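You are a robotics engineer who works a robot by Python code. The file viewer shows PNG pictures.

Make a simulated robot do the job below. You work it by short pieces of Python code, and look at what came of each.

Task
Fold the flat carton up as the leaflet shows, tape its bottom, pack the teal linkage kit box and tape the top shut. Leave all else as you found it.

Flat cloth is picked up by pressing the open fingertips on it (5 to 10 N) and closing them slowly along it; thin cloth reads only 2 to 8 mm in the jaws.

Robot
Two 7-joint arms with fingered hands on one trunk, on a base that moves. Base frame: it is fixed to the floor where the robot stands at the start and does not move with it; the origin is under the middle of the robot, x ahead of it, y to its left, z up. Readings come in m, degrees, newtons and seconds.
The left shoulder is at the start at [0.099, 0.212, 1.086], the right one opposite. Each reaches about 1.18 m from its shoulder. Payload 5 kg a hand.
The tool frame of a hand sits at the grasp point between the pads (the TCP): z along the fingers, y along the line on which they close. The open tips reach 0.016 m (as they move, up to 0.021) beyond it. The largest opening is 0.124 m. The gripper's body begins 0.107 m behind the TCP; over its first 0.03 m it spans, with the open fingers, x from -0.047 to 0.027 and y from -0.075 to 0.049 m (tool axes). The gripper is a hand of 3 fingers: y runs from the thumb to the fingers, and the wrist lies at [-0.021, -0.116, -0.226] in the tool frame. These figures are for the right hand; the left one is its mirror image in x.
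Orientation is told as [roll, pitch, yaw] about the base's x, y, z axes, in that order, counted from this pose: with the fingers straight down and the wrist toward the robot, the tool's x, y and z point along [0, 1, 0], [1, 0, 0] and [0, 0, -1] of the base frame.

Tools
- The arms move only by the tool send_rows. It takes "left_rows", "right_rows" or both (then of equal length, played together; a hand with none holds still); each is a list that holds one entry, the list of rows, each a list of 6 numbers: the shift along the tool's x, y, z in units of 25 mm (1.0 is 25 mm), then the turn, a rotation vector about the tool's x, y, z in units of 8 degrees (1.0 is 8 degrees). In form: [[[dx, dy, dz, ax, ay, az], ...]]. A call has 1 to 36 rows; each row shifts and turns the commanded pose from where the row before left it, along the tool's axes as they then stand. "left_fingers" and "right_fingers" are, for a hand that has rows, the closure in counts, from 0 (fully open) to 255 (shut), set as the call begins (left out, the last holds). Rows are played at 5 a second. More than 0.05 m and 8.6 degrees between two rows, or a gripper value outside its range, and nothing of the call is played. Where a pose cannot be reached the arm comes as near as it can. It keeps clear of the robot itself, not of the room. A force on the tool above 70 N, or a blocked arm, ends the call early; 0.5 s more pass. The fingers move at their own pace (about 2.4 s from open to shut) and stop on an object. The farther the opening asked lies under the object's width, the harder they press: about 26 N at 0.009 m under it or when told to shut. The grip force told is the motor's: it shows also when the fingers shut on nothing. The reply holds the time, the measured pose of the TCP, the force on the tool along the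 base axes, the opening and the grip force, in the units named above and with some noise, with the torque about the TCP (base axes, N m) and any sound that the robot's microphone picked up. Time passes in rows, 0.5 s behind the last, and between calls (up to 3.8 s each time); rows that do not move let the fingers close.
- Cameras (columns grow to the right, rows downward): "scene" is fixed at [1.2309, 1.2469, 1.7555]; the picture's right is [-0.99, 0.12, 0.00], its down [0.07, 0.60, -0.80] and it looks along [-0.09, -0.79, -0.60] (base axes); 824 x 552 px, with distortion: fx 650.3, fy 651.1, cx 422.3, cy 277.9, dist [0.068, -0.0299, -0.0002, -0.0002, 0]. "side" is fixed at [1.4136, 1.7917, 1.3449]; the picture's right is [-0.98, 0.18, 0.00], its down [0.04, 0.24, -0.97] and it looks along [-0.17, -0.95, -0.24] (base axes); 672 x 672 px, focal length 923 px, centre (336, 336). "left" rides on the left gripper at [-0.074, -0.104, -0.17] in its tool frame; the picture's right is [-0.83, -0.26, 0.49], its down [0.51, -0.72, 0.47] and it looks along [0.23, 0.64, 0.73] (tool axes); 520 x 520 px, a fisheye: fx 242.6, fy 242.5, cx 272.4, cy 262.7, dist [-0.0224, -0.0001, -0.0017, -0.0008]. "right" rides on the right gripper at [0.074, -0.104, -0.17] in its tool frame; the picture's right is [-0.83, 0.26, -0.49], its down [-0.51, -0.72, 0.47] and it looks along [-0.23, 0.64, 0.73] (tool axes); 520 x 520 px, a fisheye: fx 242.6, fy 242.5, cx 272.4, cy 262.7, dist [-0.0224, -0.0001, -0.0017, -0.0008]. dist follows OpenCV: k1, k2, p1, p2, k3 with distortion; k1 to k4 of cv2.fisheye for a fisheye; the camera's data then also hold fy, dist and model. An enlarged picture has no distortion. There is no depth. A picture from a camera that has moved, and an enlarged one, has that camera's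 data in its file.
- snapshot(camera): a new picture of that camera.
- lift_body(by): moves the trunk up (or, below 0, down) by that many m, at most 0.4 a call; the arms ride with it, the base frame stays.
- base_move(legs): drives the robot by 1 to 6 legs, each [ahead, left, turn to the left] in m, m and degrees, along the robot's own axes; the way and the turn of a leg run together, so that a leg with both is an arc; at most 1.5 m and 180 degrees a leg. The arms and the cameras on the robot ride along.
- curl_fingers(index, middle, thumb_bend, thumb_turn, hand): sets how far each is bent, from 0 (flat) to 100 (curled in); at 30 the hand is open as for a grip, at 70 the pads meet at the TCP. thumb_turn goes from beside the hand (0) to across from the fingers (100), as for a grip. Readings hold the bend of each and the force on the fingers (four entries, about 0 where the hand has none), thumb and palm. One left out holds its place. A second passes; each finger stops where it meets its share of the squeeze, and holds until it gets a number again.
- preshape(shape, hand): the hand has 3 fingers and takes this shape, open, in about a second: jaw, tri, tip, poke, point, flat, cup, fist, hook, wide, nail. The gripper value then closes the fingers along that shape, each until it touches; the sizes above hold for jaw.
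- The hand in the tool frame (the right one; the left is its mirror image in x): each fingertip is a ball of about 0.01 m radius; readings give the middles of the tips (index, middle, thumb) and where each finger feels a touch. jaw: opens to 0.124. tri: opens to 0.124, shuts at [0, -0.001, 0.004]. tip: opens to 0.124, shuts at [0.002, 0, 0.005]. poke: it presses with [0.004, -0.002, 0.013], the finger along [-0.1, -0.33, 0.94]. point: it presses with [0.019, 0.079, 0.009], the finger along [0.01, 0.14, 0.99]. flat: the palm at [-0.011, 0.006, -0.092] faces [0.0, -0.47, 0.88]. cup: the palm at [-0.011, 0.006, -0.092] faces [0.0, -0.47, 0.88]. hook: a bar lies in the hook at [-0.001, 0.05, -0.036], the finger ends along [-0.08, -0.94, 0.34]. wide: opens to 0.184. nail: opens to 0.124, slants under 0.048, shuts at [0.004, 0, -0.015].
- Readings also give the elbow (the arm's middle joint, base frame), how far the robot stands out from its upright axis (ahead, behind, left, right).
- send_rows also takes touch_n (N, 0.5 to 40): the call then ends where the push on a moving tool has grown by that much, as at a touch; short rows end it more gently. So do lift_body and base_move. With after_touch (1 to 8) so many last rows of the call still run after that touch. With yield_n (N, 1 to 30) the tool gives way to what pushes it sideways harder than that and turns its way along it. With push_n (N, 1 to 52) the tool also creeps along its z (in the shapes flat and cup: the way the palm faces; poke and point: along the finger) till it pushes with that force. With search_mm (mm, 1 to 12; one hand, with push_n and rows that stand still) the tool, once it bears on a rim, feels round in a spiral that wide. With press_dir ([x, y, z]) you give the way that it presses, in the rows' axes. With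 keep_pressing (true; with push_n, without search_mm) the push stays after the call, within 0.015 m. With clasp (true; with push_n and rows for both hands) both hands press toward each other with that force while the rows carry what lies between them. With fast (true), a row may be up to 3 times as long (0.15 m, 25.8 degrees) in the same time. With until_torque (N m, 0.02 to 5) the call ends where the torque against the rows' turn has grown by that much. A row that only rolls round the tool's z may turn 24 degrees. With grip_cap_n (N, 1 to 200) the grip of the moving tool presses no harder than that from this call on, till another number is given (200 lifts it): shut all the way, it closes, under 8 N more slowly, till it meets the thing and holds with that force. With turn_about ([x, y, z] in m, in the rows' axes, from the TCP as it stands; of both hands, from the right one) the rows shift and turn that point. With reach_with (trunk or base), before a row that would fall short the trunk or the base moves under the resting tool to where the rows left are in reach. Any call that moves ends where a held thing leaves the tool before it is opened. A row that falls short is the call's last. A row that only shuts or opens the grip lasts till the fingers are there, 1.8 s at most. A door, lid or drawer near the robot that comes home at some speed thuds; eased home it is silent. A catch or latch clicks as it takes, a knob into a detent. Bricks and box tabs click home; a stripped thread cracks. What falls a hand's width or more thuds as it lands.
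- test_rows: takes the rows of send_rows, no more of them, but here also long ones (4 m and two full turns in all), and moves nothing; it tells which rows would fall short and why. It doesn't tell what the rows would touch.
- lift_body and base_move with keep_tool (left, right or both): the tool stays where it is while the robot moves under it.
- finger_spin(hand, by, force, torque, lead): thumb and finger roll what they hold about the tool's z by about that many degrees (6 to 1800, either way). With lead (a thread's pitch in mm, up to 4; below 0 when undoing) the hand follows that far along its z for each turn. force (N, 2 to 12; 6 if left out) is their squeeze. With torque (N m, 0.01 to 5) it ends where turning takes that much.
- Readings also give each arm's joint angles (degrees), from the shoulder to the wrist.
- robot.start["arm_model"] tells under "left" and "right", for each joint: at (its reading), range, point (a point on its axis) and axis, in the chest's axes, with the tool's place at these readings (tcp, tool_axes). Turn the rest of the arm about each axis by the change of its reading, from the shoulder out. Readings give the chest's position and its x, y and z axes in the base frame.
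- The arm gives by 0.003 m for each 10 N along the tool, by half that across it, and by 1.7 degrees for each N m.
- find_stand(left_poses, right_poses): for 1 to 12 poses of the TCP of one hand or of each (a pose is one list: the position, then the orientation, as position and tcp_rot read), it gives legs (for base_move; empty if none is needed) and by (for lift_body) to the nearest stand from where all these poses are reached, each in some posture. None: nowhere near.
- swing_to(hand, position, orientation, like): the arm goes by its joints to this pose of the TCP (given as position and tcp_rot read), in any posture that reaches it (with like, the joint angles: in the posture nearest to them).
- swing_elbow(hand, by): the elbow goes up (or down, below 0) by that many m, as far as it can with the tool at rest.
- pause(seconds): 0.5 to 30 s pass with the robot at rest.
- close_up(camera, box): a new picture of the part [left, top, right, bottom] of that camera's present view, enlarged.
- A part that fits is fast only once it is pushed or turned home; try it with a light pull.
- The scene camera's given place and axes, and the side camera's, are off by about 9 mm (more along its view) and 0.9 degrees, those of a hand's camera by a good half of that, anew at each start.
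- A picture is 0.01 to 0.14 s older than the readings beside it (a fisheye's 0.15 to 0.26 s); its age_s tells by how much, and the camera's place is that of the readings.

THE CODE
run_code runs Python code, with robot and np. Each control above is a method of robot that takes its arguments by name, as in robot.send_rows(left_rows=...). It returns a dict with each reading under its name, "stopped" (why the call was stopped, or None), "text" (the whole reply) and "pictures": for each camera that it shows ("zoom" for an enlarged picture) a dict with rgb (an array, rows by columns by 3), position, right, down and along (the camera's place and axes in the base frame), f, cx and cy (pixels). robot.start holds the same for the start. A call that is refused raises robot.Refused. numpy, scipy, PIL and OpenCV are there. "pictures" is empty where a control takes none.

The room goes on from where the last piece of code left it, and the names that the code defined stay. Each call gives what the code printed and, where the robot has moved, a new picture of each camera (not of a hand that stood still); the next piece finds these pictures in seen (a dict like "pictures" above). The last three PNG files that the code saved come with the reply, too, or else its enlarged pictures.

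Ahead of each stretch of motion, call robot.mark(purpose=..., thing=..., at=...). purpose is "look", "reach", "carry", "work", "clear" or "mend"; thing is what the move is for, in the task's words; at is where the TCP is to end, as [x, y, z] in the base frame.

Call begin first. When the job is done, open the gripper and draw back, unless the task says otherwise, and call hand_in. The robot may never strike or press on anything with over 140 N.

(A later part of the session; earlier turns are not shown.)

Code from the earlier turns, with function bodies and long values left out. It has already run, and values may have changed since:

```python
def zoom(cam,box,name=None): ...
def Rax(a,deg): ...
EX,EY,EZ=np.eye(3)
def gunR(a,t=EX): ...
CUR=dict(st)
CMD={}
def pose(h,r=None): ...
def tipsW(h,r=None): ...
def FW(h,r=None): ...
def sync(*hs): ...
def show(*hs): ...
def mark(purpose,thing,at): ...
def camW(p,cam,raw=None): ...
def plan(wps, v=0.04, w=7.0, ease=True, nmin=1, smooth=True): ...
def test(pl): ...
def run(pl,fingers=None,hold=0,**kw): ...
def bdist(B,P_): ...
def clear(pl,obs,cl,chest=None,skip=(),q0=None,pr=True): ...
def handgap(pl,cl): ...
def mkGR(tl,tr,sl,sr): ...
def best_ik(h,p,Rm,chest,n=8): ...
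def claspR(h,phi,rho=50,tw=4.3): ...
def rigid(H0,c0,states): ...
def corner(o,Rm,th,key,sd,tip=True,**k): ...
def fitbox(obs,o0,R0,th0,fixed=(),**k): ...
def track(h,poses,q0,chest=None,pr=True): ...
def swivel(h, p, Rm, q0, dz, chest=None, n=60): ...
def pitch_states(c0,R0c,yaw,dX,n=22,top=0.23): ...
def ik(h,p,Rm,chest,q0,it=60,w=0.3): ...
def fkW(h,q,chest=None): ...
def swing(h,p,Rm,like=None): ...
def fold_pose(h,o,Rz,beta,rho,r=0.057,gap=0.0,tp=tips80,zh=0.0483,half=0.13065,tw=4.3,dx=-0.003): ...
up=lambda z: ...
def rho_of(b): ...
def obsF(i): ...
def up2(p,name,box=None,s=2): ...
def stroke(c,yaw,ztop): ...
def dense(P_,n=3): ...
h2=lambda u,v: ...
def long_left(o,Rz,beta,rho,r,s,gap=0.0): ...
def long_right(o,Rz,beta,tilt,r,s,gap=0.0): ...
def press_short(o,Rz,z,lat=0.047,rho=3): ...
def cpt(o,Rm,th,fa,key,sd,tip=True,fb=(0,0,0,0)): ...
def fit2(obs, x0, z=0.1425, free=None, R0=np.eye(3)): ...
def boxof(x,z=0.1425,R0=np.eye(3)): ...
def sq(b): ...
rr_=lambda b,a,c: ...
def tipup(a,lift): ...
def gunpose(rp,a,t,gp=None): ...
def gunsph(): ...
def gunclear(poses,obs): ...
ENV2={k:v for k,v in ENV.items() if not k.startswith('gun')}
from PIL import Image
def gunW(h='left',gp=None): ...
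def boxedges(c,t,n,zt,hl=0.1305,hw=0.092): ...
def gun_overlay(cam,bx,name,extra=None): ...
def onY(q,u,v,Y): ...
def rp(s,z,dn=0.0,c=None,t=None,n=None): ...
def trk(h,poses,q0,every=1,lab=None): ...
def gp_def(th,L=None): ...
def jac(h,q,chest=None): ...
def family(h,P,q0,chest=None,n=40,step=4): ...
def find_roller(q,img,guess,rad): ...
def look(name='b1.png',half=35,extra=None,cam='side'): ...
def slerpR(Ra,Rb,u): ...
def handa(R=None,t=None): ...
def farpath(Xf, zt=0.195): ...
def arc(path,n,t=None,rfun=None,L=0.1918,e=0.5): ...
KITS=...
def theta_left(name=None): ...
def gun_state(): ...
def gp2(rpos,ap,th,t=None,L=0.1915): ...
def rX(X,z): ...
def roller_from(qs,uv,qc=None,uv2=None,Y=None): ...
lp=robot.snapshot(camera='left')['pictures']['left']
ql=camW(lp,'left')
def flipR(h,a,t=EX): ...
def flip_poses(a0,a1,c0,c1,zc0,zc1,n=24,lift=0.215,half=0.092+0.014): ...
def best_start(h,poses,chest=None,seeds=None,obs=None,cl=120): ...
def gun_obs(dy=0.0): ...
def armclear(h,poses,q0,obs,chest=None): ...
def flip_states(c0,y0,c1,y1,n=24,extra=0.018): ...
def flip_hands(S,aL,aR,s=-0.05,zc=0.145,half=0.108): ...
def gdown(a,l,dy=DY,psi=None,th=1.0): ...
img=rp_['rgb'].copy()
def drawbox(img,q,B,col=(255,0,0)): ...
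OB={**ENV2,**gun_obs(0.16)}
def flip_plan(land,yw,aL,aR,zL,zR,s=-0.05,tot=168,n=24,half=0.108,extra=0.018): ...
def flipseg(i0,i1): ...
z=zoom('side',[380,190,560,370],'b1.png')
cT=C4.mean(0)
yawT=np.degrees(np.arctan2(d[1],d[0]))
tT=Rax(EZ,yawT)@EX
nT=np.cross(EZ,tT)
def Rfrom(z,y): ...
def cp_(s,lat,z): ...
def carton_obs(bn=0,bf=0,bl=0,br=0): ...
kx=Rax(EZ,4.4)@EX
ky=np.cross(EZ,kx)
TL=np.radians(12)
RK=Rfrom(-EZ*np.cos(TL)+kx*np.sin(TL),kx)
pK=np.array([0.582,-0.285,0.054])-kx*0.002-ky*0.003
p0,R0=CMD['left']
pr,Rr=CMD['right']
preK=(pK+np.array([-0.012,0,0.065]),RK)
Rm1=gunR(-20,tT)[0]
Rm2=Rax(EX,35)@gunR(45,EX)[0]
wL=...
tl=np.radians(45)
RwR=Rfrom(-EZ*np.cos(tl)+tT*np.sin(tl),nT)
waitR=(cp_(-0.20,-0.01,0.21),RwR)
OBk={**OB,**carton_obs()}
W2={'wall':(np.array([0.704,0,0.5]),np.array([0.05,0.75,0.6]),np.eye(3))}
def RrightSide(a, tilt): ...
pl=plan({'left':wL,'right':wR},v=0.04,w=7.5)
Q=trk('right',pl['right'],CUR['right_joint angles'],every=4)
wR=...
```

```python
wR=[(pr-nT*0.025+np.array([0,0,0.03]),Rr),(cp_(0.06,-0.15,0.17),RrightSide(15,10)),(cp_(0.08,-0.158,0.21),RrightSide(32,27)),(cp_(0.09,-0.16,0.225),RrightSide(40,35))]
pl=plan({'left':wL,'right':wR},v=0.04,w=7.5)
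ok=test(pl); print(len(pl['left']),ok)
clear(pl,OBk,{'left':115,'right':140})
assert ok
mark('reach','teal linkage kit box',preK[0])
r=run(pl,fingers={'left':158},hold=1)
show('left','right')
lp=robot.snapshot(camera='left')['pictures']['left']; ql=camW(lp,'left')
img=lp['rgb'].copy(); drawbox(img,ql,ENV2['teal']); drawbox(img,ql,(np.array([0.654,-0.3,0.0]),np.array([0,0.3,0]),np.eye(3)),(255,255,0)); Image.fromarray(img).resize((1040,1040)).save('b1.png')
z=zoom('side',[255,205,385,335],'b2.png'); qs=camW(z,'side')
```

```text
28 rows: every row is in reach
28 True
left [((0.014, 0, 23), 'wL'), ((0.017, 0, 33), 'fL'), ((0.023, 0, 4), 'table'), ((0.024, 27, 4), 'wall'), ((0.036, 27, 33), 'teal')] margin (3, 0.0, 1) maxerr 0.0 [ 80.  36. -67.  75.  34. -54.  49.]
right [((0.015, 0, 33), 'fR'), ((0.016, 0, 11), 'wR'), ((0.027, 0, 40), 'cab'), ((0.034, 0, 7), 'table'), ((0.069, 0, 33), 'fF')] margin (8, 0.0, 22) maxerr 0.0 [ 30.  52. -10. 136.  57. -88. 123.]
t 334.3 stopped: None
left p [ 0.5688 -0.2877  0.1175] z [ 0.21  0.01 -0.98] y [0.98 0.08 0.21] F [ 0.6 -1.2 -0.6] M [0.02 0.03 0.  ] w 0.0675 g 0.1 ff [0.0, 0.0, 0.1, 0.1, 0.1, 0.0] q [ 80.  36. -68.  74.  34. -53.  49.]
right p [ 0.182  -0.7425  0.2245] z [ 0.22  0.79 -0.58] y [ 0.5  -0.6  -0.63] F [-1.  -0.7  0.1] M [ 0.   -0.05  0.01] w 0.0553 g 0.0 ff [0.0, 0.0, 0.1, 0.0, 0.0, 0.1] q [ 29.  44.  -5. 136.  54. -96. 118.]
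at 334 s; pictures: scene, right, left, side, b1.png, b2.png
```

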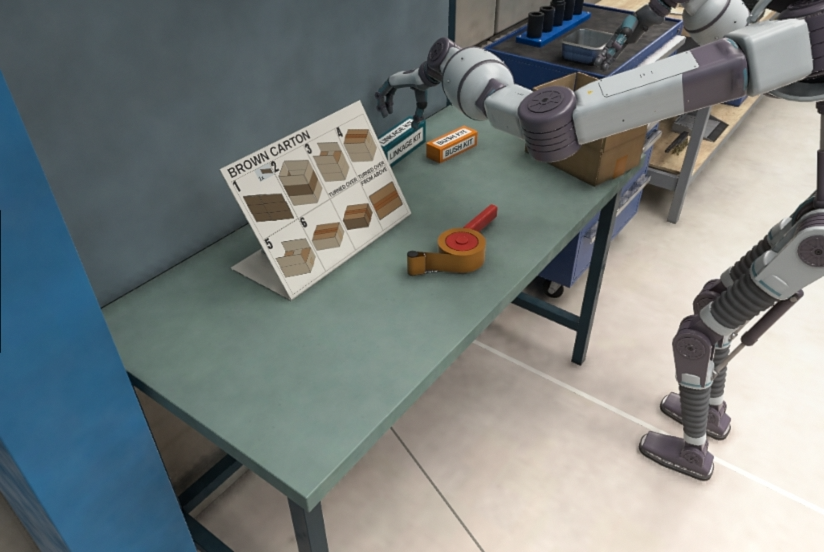

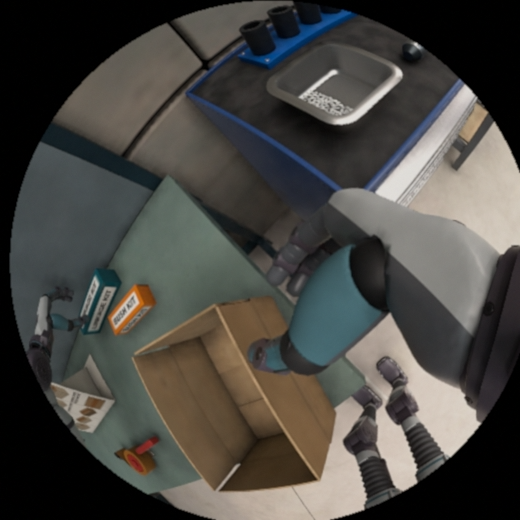

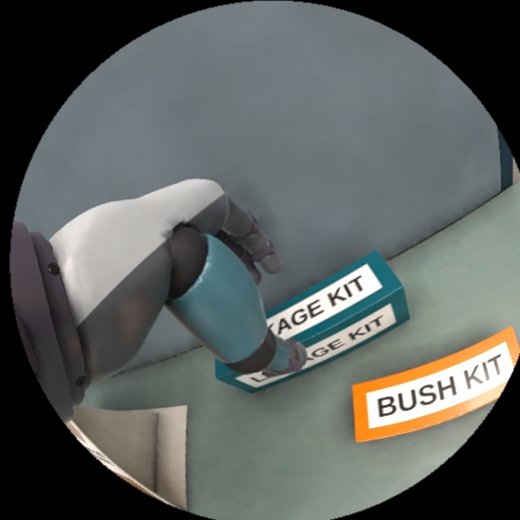

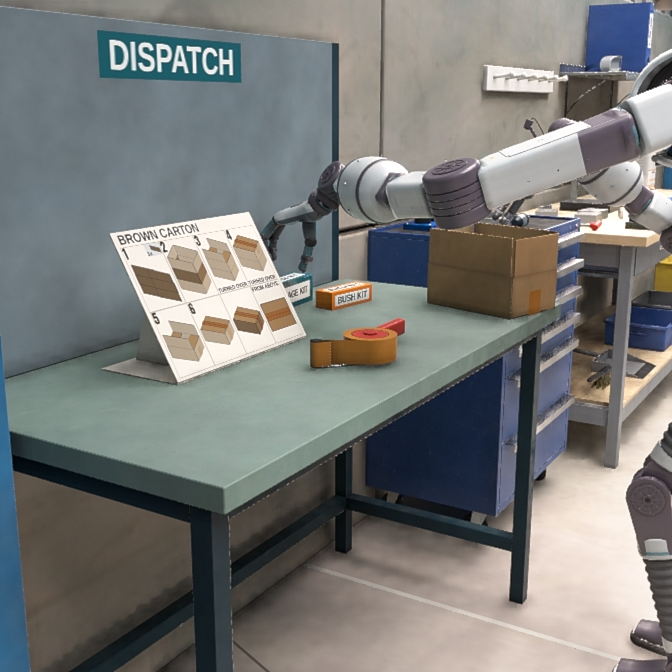

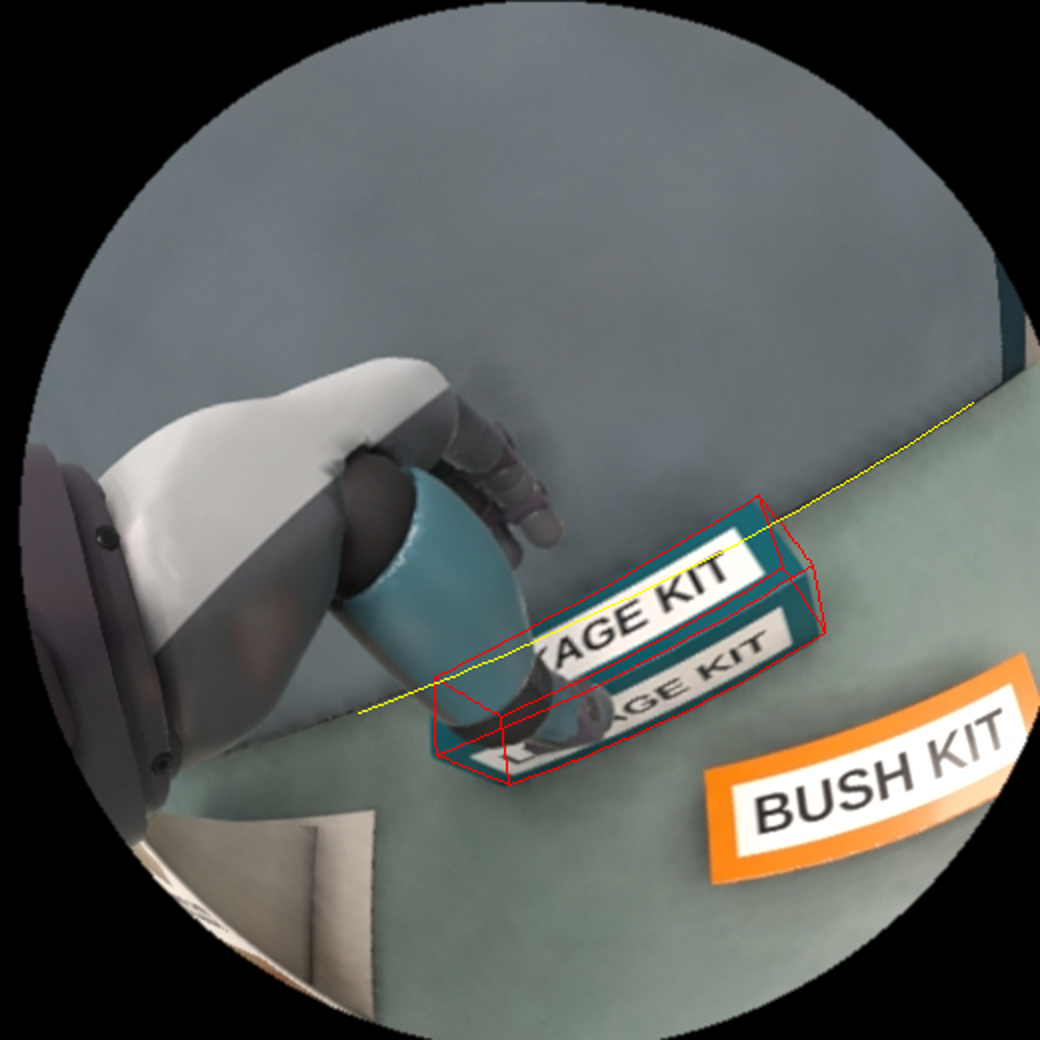

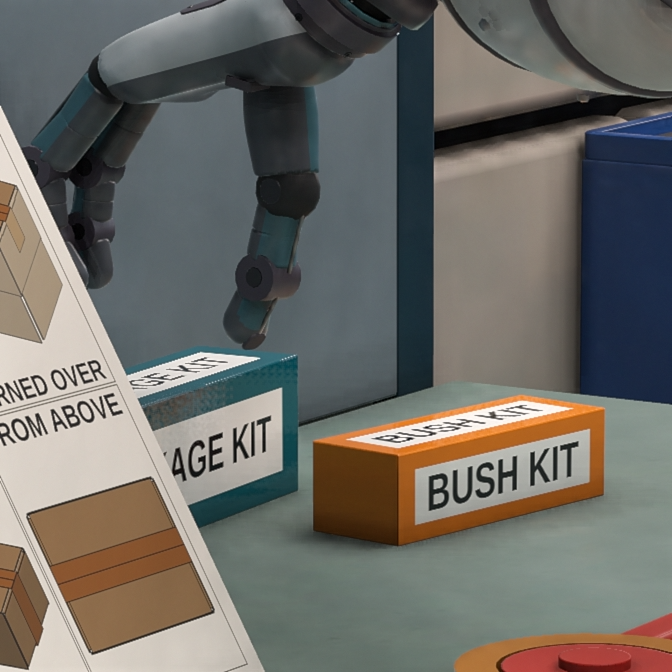

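```python
pK=np.array([0.5808,-0.287,0.055])
sync('left'); p0,R0=CMD['left']
P_=[(np.array([0.575,-0.287,0.111]),RK),(np.array([0.5795,-0.287,0.100]),RK),(np.array([0.5808,-0.287,0.088]),RK),(np.array([0.5808,-0.287,0.075]),RK),(np.array([0.5808,-0.287,0.064]),RK),(np.array([0.5808,-0.287,0.057]),RK),(pK,RK)]
mark('reach','teal linkage kit box',pK)
r=run({'left':P_})
show('left'); print(tipsW('left'))
if max(CUR['left_finger forces'])<3:
    r=run({'left':[(pK,RK)]*3},fingers={'left':255})
    show('left'); print(tipsW('left'))
z=zoom('side',[255,205,385,335],'b2.png'); qs=camW(z,'side'); z=zoom('scene',[360,70,480,180],'b1.png')
```

```text
t 336.3 stopped: None
left p [ 0.58   -0.2875  0.0537] z [ 0.2   0.01 -0.98] y [0.98 0.08 0.2 ] F [-0.4 -0.3 -0.1] M [-0.04  0.    0.01] w 0.0675 g 0.0 ff [0.1, 0.0, 0.0, 0.0, 0.0, 0.0] q [ 78.  33. -69.  68.  32. -47.  50.]
[[ 0.6245 -0.2926  0.0584]
 [ 0.6237 -0.2679  0.0581]
 [ 0.5359 -0.2909  0.0416]]
t 338.2 stopped: None
left p [ 0.5792 -0.2872  0.0546] z [ 0.2   0.01 -0.98] y [0.98 0.08 0.2 ] F [ 0.8 -0.9 -0.3] M [-0.05  0.07 -0.02] w 0.0518 g 26.2 ff [15.8, 8.9, 0.0, 0.0, 23.5, 0.1] q [ 78.  34. -69.  68.  32. -47.  50.]
[[ 0.6164 -0.2933  0.0574]
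 [ 0.6153 -0.2675  0.0566]
 [ 0.5439 -0.2899  0.0439]]
at 338 s; pictures: scene, left, side, b2.png, b1.png
```

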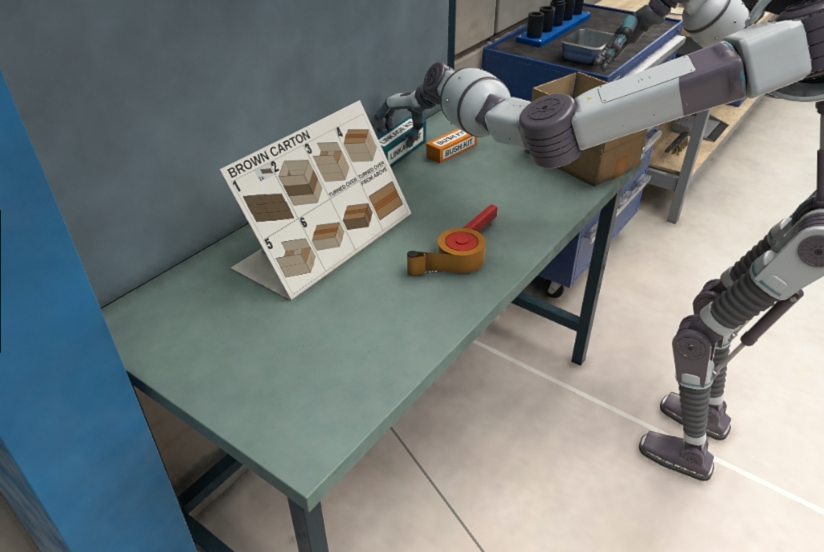

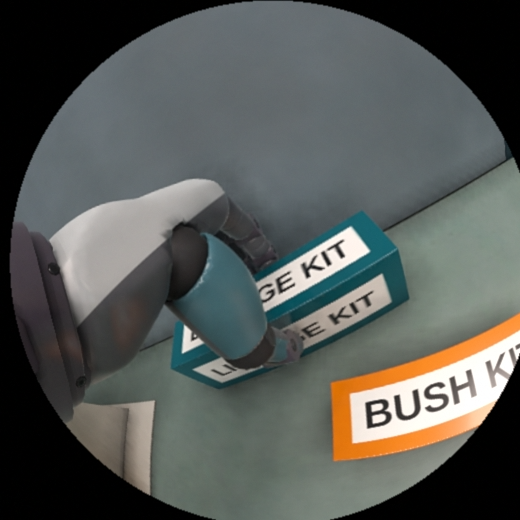

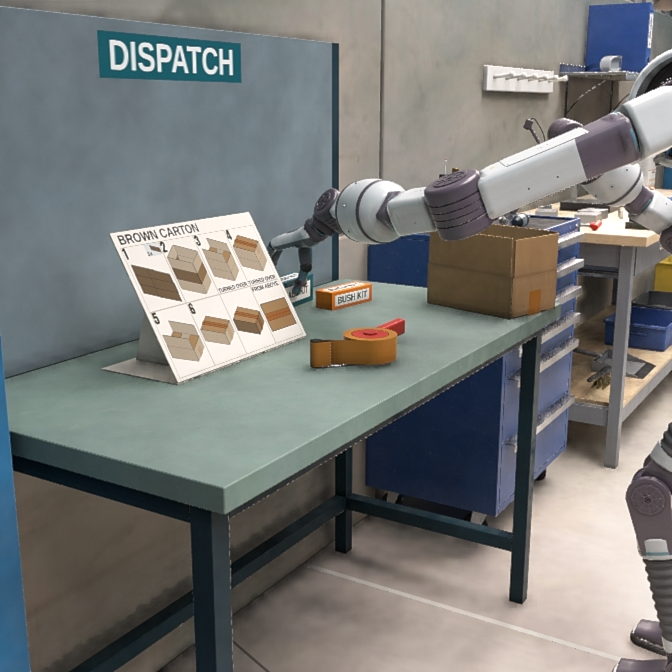

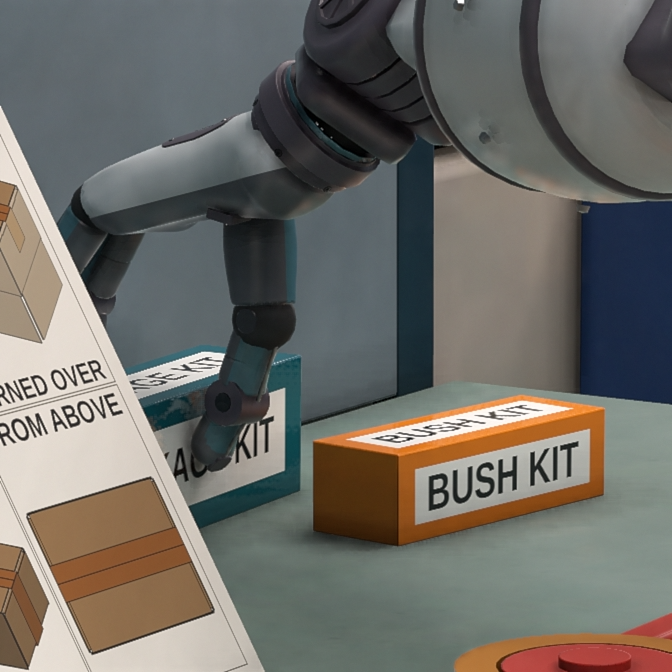

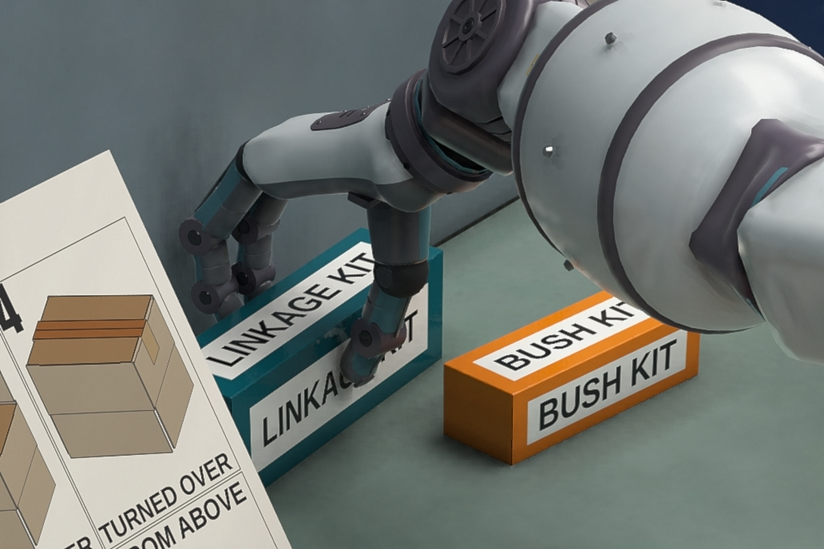

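```python
sync('left'); p0,R0=CMD['left']
KREL=(R0.T@(np.array([0.581,-0.285,0.035])-p0),R0.T@Rax(EZ,4.4))
def kitpts(P,rel=None):
    rel=rel or KREL; c=P[0]+P[1]@rel[0]; Rk=P[1]@rel[1]
    return np.array([c+Rk@np.array([a*0.0275,b*0.11,d*0.035]) for a in (-1,1) for b in (-1,-0.5,0,0.5,1) for d in (-1,1)])
def kitclear(poses,obs):
    best={}
    for i,P in enumerate(poses):
        K=kitpts(P)
        for k,B in obs.items():
            d=bdist(B,K).min()
            if k not in best or d<best[k][0]: best[k]=(round(float(d),3),i)
    print('kit',sorted(best.items(),key=lambda x:x[1])[:4])
def RKin(tilt): return Rfrom(-EZ*np.cos(np.radians(tilt))-nT*np.sin(np.radians(tilt)),-nT)
over=(cp_(0,0,0.275),RKin(4))
wL=[(p0+np.array([-0.008,0,0.05]),R0),(np.array([0.52,-0.31,0.19]),Rax(EZ,-12)@R0),(np.array([0.36,-0.43,0.28]),Rax(EZ,-60)@R0),over]
pl=plan({'left':wL},v=0.035,w=7)
ok=test(pl); print(len(pl['left']))
O2={k:v for k,v in OBk.items() if k!='teal'}
clear(pl,O2,{'left':140}); kitclear(pl['left'][2:],O2)
print(handgap({'left':pl['left'],'right':[pose('right')]*len(pl['left'])},{'left':140,'right':140}))
Q=trk('left',pl['left'],CUR['left_joint angles'],every=4); print(np.round(Q[-1]))
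mark('carry','teal linkage kit box',cp_(0,0,0.062))
r=run({'left':pl['left'][:6]})
show('left'); z=zoom('scene',[360,50,500,180],'b1.png')
```

```text
21 rows: every row is in reach
21
left [((0.016, 0, 4), 'wall'), ((0.033, 0, 30), 'bush'), ((0.044, 0, 33), 'table'), ((0.064, 17, 33), 'fL'), ((0.078, 15, 23), 'fF')] margin (29, 0.0, 19) maxerr 0.0 [ 88.  39. -68. 115. 104. -71. -35.]
kit [('fF', (0.028, 17)), ('fL', (0.03, 13)), ('fN', (0.033, 18)), ('bush', (0.047, 0))]
(0.089, 20)
0 [ 78.  34. -69.  69.  33. -49.  49.]
4 [ 83.  42. -68.  84.  44. -54.  40.]
8 [ 87.  48. -67.  95.  68. -51.  14.]
12 [ 87.  48. -66. 102.  89. -55. -12.]
16 [ 87.  45. -66. 110. 100. -64. -28.]
20 [ 88.  39. -68. 115. 105. -71. -35.]
[ 88.  39. -68. 115. 105. -71. -35.]
t 339.9 stopped: None
left p [ 0.5103 -0.3181  0.2017] z [ 0.2  -0.04 -0.98] y [ 0.96 -0.19  0.21] F [ 0.9  0.  -5.7] M [-0.05 -0.    0.04] w 0.0513 g 26.2 ff [14.9, 8.2, 0.1, 0.1, 23.4, 0.0] q [ 84.  44. -68.  88.  48. -53.  35.]
at 340 s; pictures: scene, left, side, b1.png
```

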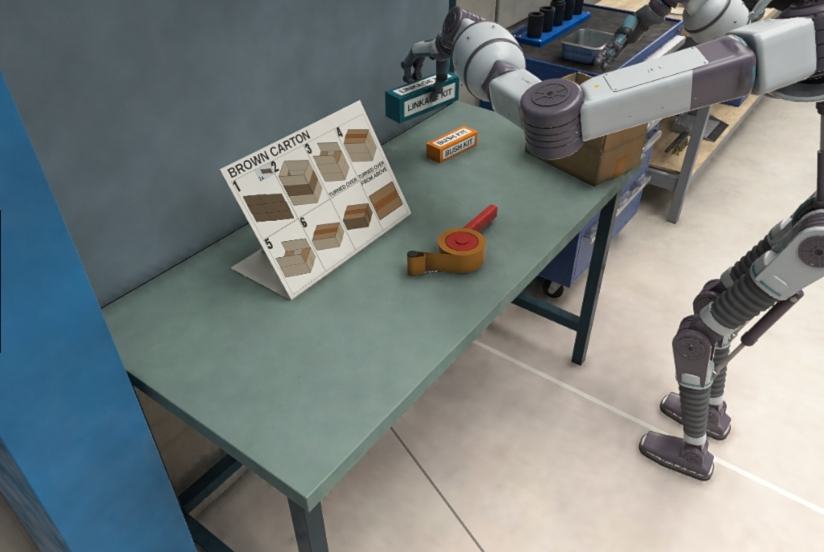

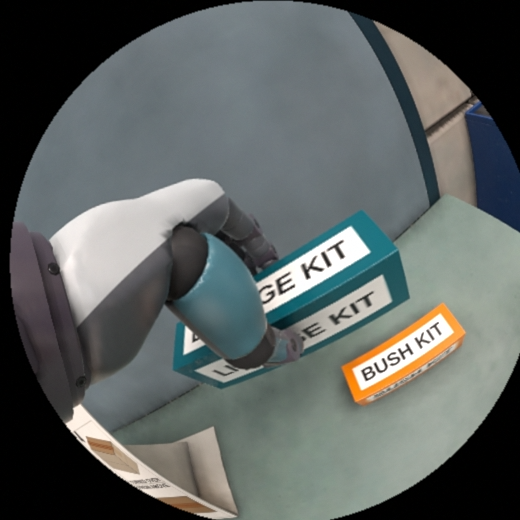

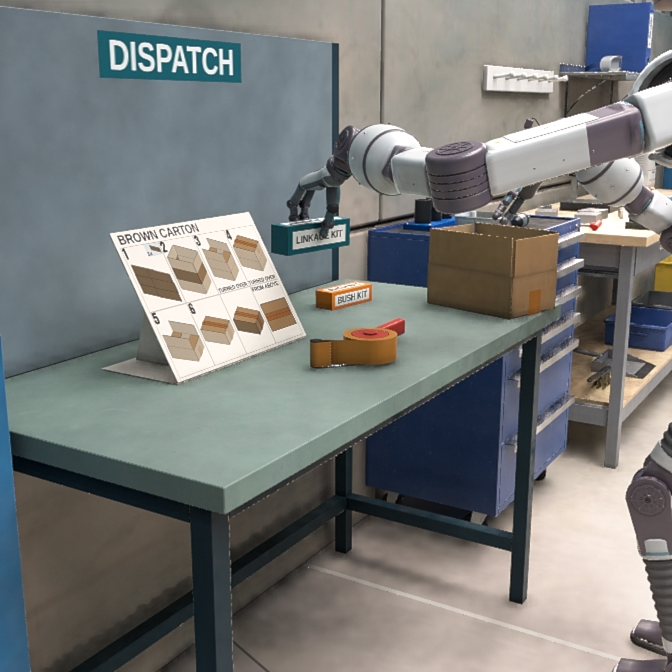

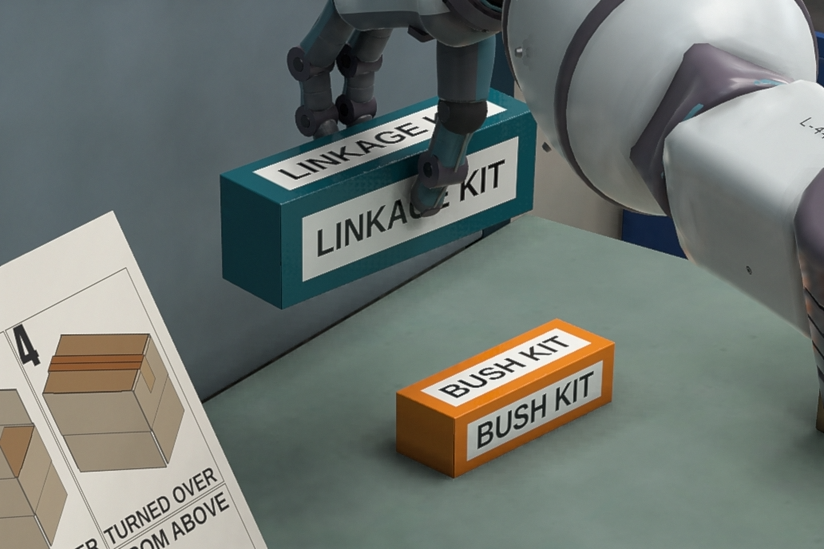

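```python
import inspect
print(len(pl['left']), pl.keys())
show()
```

```text
21 dict_keys(['left'])
t 339.9 stopped: None
left p [ 0.5103 -0.3181  0.2017] z [ 0.2  -0.04 -0.98] y [ 0.96 -0.19  0.21] F [ 0.9  0.  -5.7] M [-0.05 -0.    0.04] w 0.0513 g 26.2 ff [14.9, 8.2, 0.1, 0.1, 23.4, 0.0] q [ 84.  44. -68.  88.  48. -53.  35.]
right p [ 0.1816 -0.7422  0.2246] z [ 0.22  0.79 -0.58] y [ 0.5  -0.6  -0.63] F [-0.4  0.2  1.6] M [-0.02 -0.02  0.01] w 0.0553 g 0.1 ff [0.0, 0.1, 0.0, 0.0, 0.1, 0.0] q [ 29.  44.  -5. 136.  54. -96. 118.]
at 340 s; pictures: none, as the robot has not moved
```

```python
mark('carry','teal linkage kit box',cp_(0,0,0.275))
run({'left':pl['left'][6:]}); show()
```

```text
t 343.4 stopped: None
left p [ 0.1401 -0.565   0.2734] z [-0.02 -0.07 -1.  ] y [-0.27 -0.96  0.07] F [-0.7 -0.4 -5.4] M [ 0.01 -0.01  0.02] w 0.0504 g 25.9 ff [14.6, 8.5, 0.1, 0.0, 22.6, 0.1] q [ 88.  39. -68. 115. 104. -71. -35.]
right p [ 0.1822 -0.7425  0.2243] z [ 0.22  0.79 -0.58] y [ 0.5  -0.6  -0.63] F [-0.6 -0.4  0. ] M [0.01 0.03 0.  ] w 0.0553 g 0.1 ff [0.0, 0.0, 0.1, 0.0, 0.0, 0.1] q [ 28.  44.  -5. 136.  54. -96. 118.]
at 343 s; pictures: scene, left, side
```

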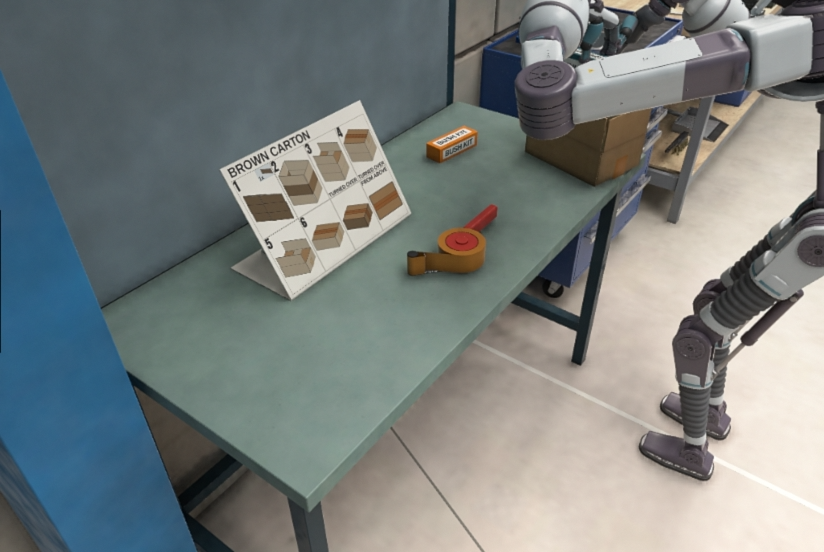

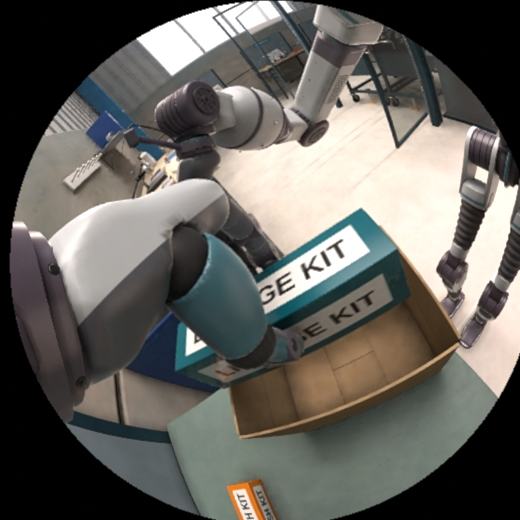

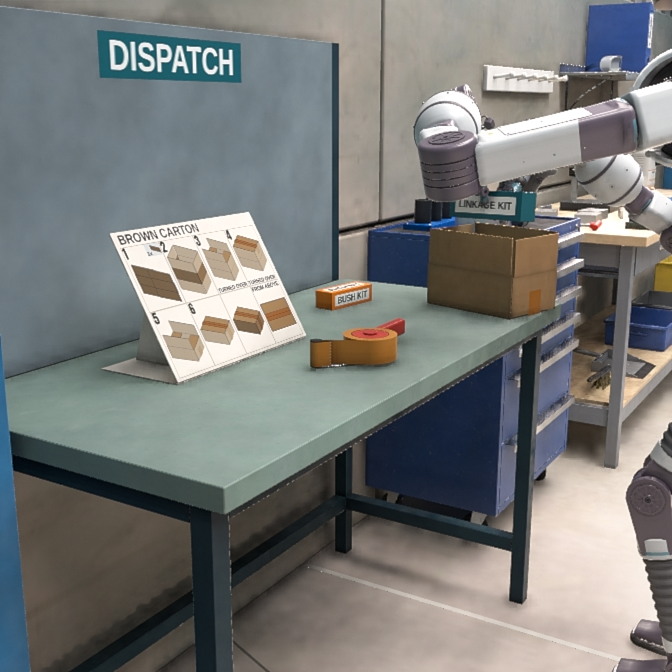

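```python
P=pose('left'); K=kitpts(P); print(K.min(0),K.max(0))
kc=P[0]+P[1]@KREL[0]; kR=P[1]@KREL[1]; print(kc,kR, KITS['teal'])
B=(kc,KITS['teal'][1],kR)
z=zoom('side',[400,150,600,350]); q=camW(z,'side'); img=z['rgb'].copy(); drawbox(img,q,B,(0,255,0))
for k in('fN','fF','fL','fR'): drawbox(img,q,carton_obs()[k])
Image.fromarray(img).save('a1.png')
z=zoom('left',[150,170,490,510]); q=camW(z,'left'); img=z['rgb'].copy(); drawbox(img,q,B,(0,255,0))
for k in('fN','fF','fL','fR'): drawbox(img,q,carton_obs()[k])
Image.fromarray(img).save('a2.png')
z=robot.snapshot(camera='right')['pictures']['right']; q=camW(z,'right'); img=z['rgb'].copy(); drawbox(img,q,B,(0,255,0))
for k in('fN','fF','fL','fR'): drawbox(img,q,carton_obs()[k])
Image.fromarray(img).resize((900,900)).save('a3.png')
```

```text
[ 0.0277 -0.6255  0.2148] [ 0.257  -0.5043  0.2927]
[ 0.1424 -0.5649  0.2537] [[-0.2688  0.9623 -0.0413]
 [-0.9538 -0.2719 -0.1276]
 [-0.134   0.0051  0.991 ]] (array([ 0.582, -0.285,  0.035]), array([0.0275, 0.11  , 0.035 ]), array([[ 0.9971, -0.0767,  0.    ],
       [ 0.0767,  0.9971,  0.    ],
       [ 0.    ,  0.    ,  1.    ]]))
at 343 s; pictures: a1.png, a2.png, a3.png
```

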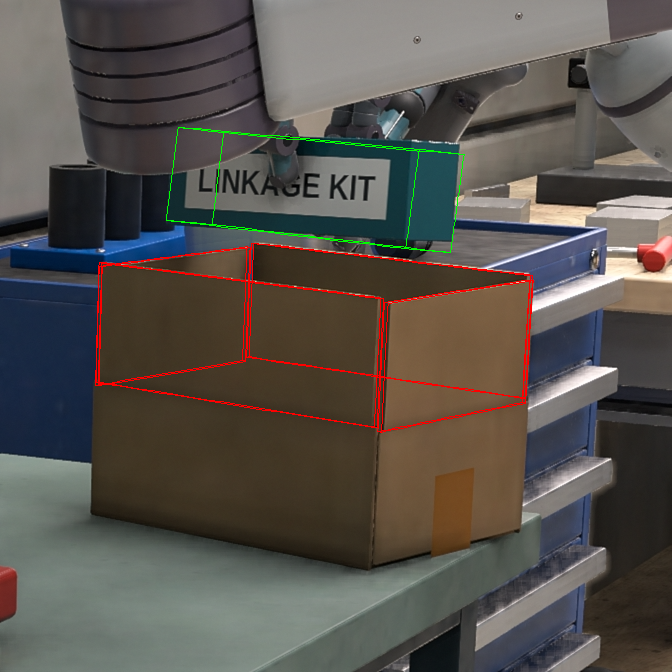

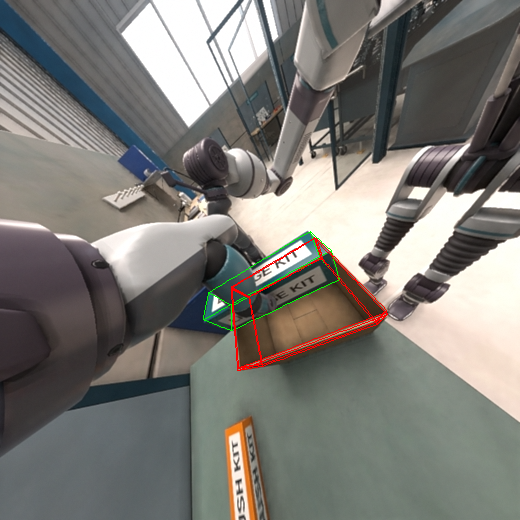

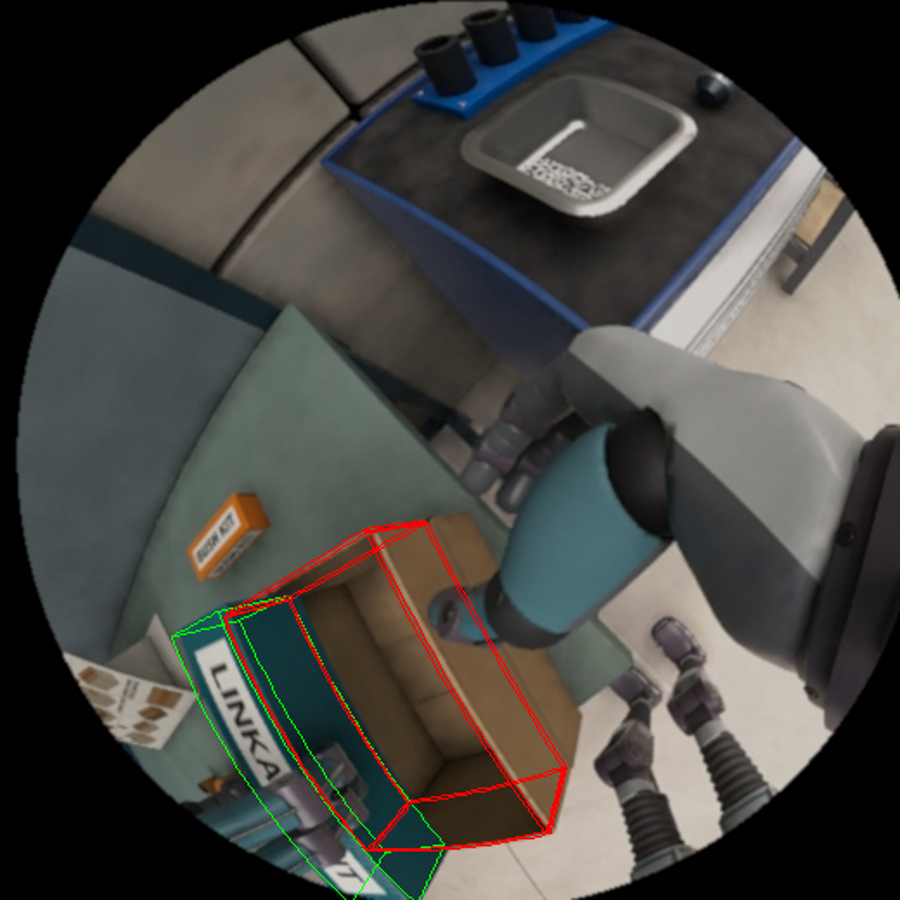

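```python
CO=carton_obs()
for tilt in (0,4,8):
  for lat in (0,-0.005,-0.01):
    P=(cp_(0,lat,0.062),RKin(tilt))
    print('tilt',tilt,'lat',lat,end=' ')
    clear({'left':[P]},CO,{'left':115},chest=False)
    K=kitpts(P); print('   kit zmin %.4f'%K[:,2].min())
print(CUR['left_fingertips'])
```

```text
tilt 0 lat 0 left [((0.009, 0, 4), 'fR'), ((0.01, 0, 27), 'fL'), ((0.012, 0, 4), 'wR'), ((0.015, 0, 27), 'wL'), ((0.05, 0, 40), 'fN')] margin None maxerr None [ 88.  39. -68. 115. 104. -71. -35.]
   kit zmin 0.0022
tilt 0 lat -0.005 left [((0.004, 0, 4), 'fR'), ((0.008, 0, 4), 'wR'), ((0.015, 0, 27), 'fL'), ((0.019, 0, 27), 'wL'), ((0.049, 0, 40), 'fN')] margin None maxerr None [ 88.  39. -68. 115. 104. -71. -35.]
   kit zmin 0.0022
tilt 0 lat -0.01 left [((-0.001, 0, 4), 'fR'), ((0.004, 0, 4), 'wR'), ((0.017, 0, 40), 'fL'), ((0.024, 0, 27), 'wL'), ((0.049, 0, 40), 'fN')] margin None maxerr None [ 88.  39. -68. 115. 104. -71. -35.]
   kit zmin 0.0022
tilt 4 lat 0 left [((0.006, 0, 37), 'fL'), ((0.009, 0, 27), 'wL'), ((0.013, 0, 16), 'fR'), ((0.017, 0, 6), 'wR'), ((0.05, 0, 40), 'fN')] margin None maxerr None [ 88.  39. -68. 115. 104. -71. -35.]
   kit zmin 0.0036
tilt 4 lat -0.005 left [((0.008, 0, 16), 'fR'), ((0.009, 0, 37), 'fL'), ((0.012, 0, 18), 'wR'), ((0.014, 0, 27), 'wL'), ((0.048, 0, 40), 'fN')] margin None maxerr None [ 88.  39. -68. 115. 104. -71. -35.]
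   kit zmin 0.0036
tilt 4 lat -0.01 left [((0.003, 0, 16), 'fR'), ((0.008, 0, 18), 'wR'), ((0.012, 0, 38), 'fL'), ((0.018, 0, 27), 'wL'), ((0.046, 0, 40), 'fN')] margin None maxerr None [ 88.  39. -68. 115. 104. -71. -35.]
   kit zmin 0.0036
tilt 8 lat 0 left [((-0.004, 0, 37), 'fL'), ((0.004, 0, 27), 'wL'), ((0.018, 0, 16), 'fR'), ((0.021, 0, 6), 'wR'), ((0.052, 0, 40), 'fN')] margin None maxerr None [ 88.  39. -68. 115. 104. -71. -35.]
   kit zmin 0.0053
tilt 8 lat -0.005 left [((-0.002, 0, 37), 'fL'), ((0.009, 0, 27), 'wL'), ((0.013, 0, 4), 'fR'), ((0.017, 0, 7), 'wR'), ((0.049, 0, 40), 'fN')] margin None maxerr None [ 88.  39. -68. 115. 104. -71. -35.]
   kit zmin 0.0053
tilt 8 lat -0.01 left [((0.002, 0, 37), 'fL'), ((0.008, 0, 4), 'fR'), ((0.012, 0, 7), 'wR'), ((0.014, 0, 27), 'wL'), ((0.047, 0, 40), 'fN')] margin None maxerr None [ 88.  39. -68. 115. 104. -71. -35.]
   kit zmin 0.0053
[[-0.0088, 0.0358, 0.0056], [0.0142, 0.0369, 0.0048], [-0.0003, -0.0372, 0.0038]]
at 343 s; pictures: none, as the robot has not moved
```

```python
Pd=(cp_(-0.001,-0.004,0.095),RKin(4))
pl=plan({'left':[(cp_(-0.001,-0.003,0.22),RKin(4)),Pd]},v=0.025)
clear(pl,CO,{'left':115}); kitclear(pl['left'],CO)
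ok=test({'left':pl['left']+[(cp_(-0.001,-0.004,0.058),RKin(4))]})
if ok:
    mark('carry','teal linkage kit box',cp_(0,-0.004,0.063))
    run(pl); show('left')
    if not CUR['stopped'] and abs(FW('left')[2]+5.6)<2.5:
        pl=plan({'left':[(cp_(-0.001,-0.004,0.056),RKin(4))]},v=0.004,ease=False)
        run(pl,touch_n=3); show('left')
```

```text
left [((0.009, 7, 16), 'fR'), ((0.01, 6, 27), 'fL'), ((0.019, 9, 20), 'wR'), ((0.026, 9, 30), 'wL'), ((0.068, 9, 40), 'fN')] margin (28, 0.0, 0) maxerr 0.0 [ 75.  39. -75. 112.  94. -62. -44.]
kit [('fF', (0.018, 5)), ('wF', (0.018, 9)), ('fN', (0.02, 2)), ('wN', (0.02, 6))]
11 rows: every row is in reach
t 345.8 stopped: None
left p [ 0.1356 -0.5683  0.093 ] z [-0.02 -0.07 -1.  ] y [-0.27 -0.96  0.07] F [-0.1 -0.1 -4.9] M [-0.02  0.07  0.01] w 0.0504 g 26.8 ff [14.5, 8.4, 0.0, 0.0, 22.7, 0.0] q [ 76.  39. -76. 111.  94. -62. -44.]
STOPPED stopped in row 9 (left hand): the force on the tool changed by as much as was asked; the commanded pose now lies on the row's line, as far along as the tool got
t 348.1 stopped: stopped in row 9 (left hand): the force on the tool changed by as much as was asked; the commanded pose now lies on the row's line, as far along as the tool got
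left p [ 0.1356 -0.5682  0.0635] z [-0.02 -0.07 -1.  ] y [-0.27 -0.96  0.07] F [-0.4 -0.3 -4. ] M [-0.01  0.    0.  ] w 0.0501 g 25.7 ff [14.8, 8.7, 0.0, 0.0, 23.2, 0.1] q [ 74.  38. -76. 110.  93. -61. -46.]
at 348 s; pictures: scene, left, side
```

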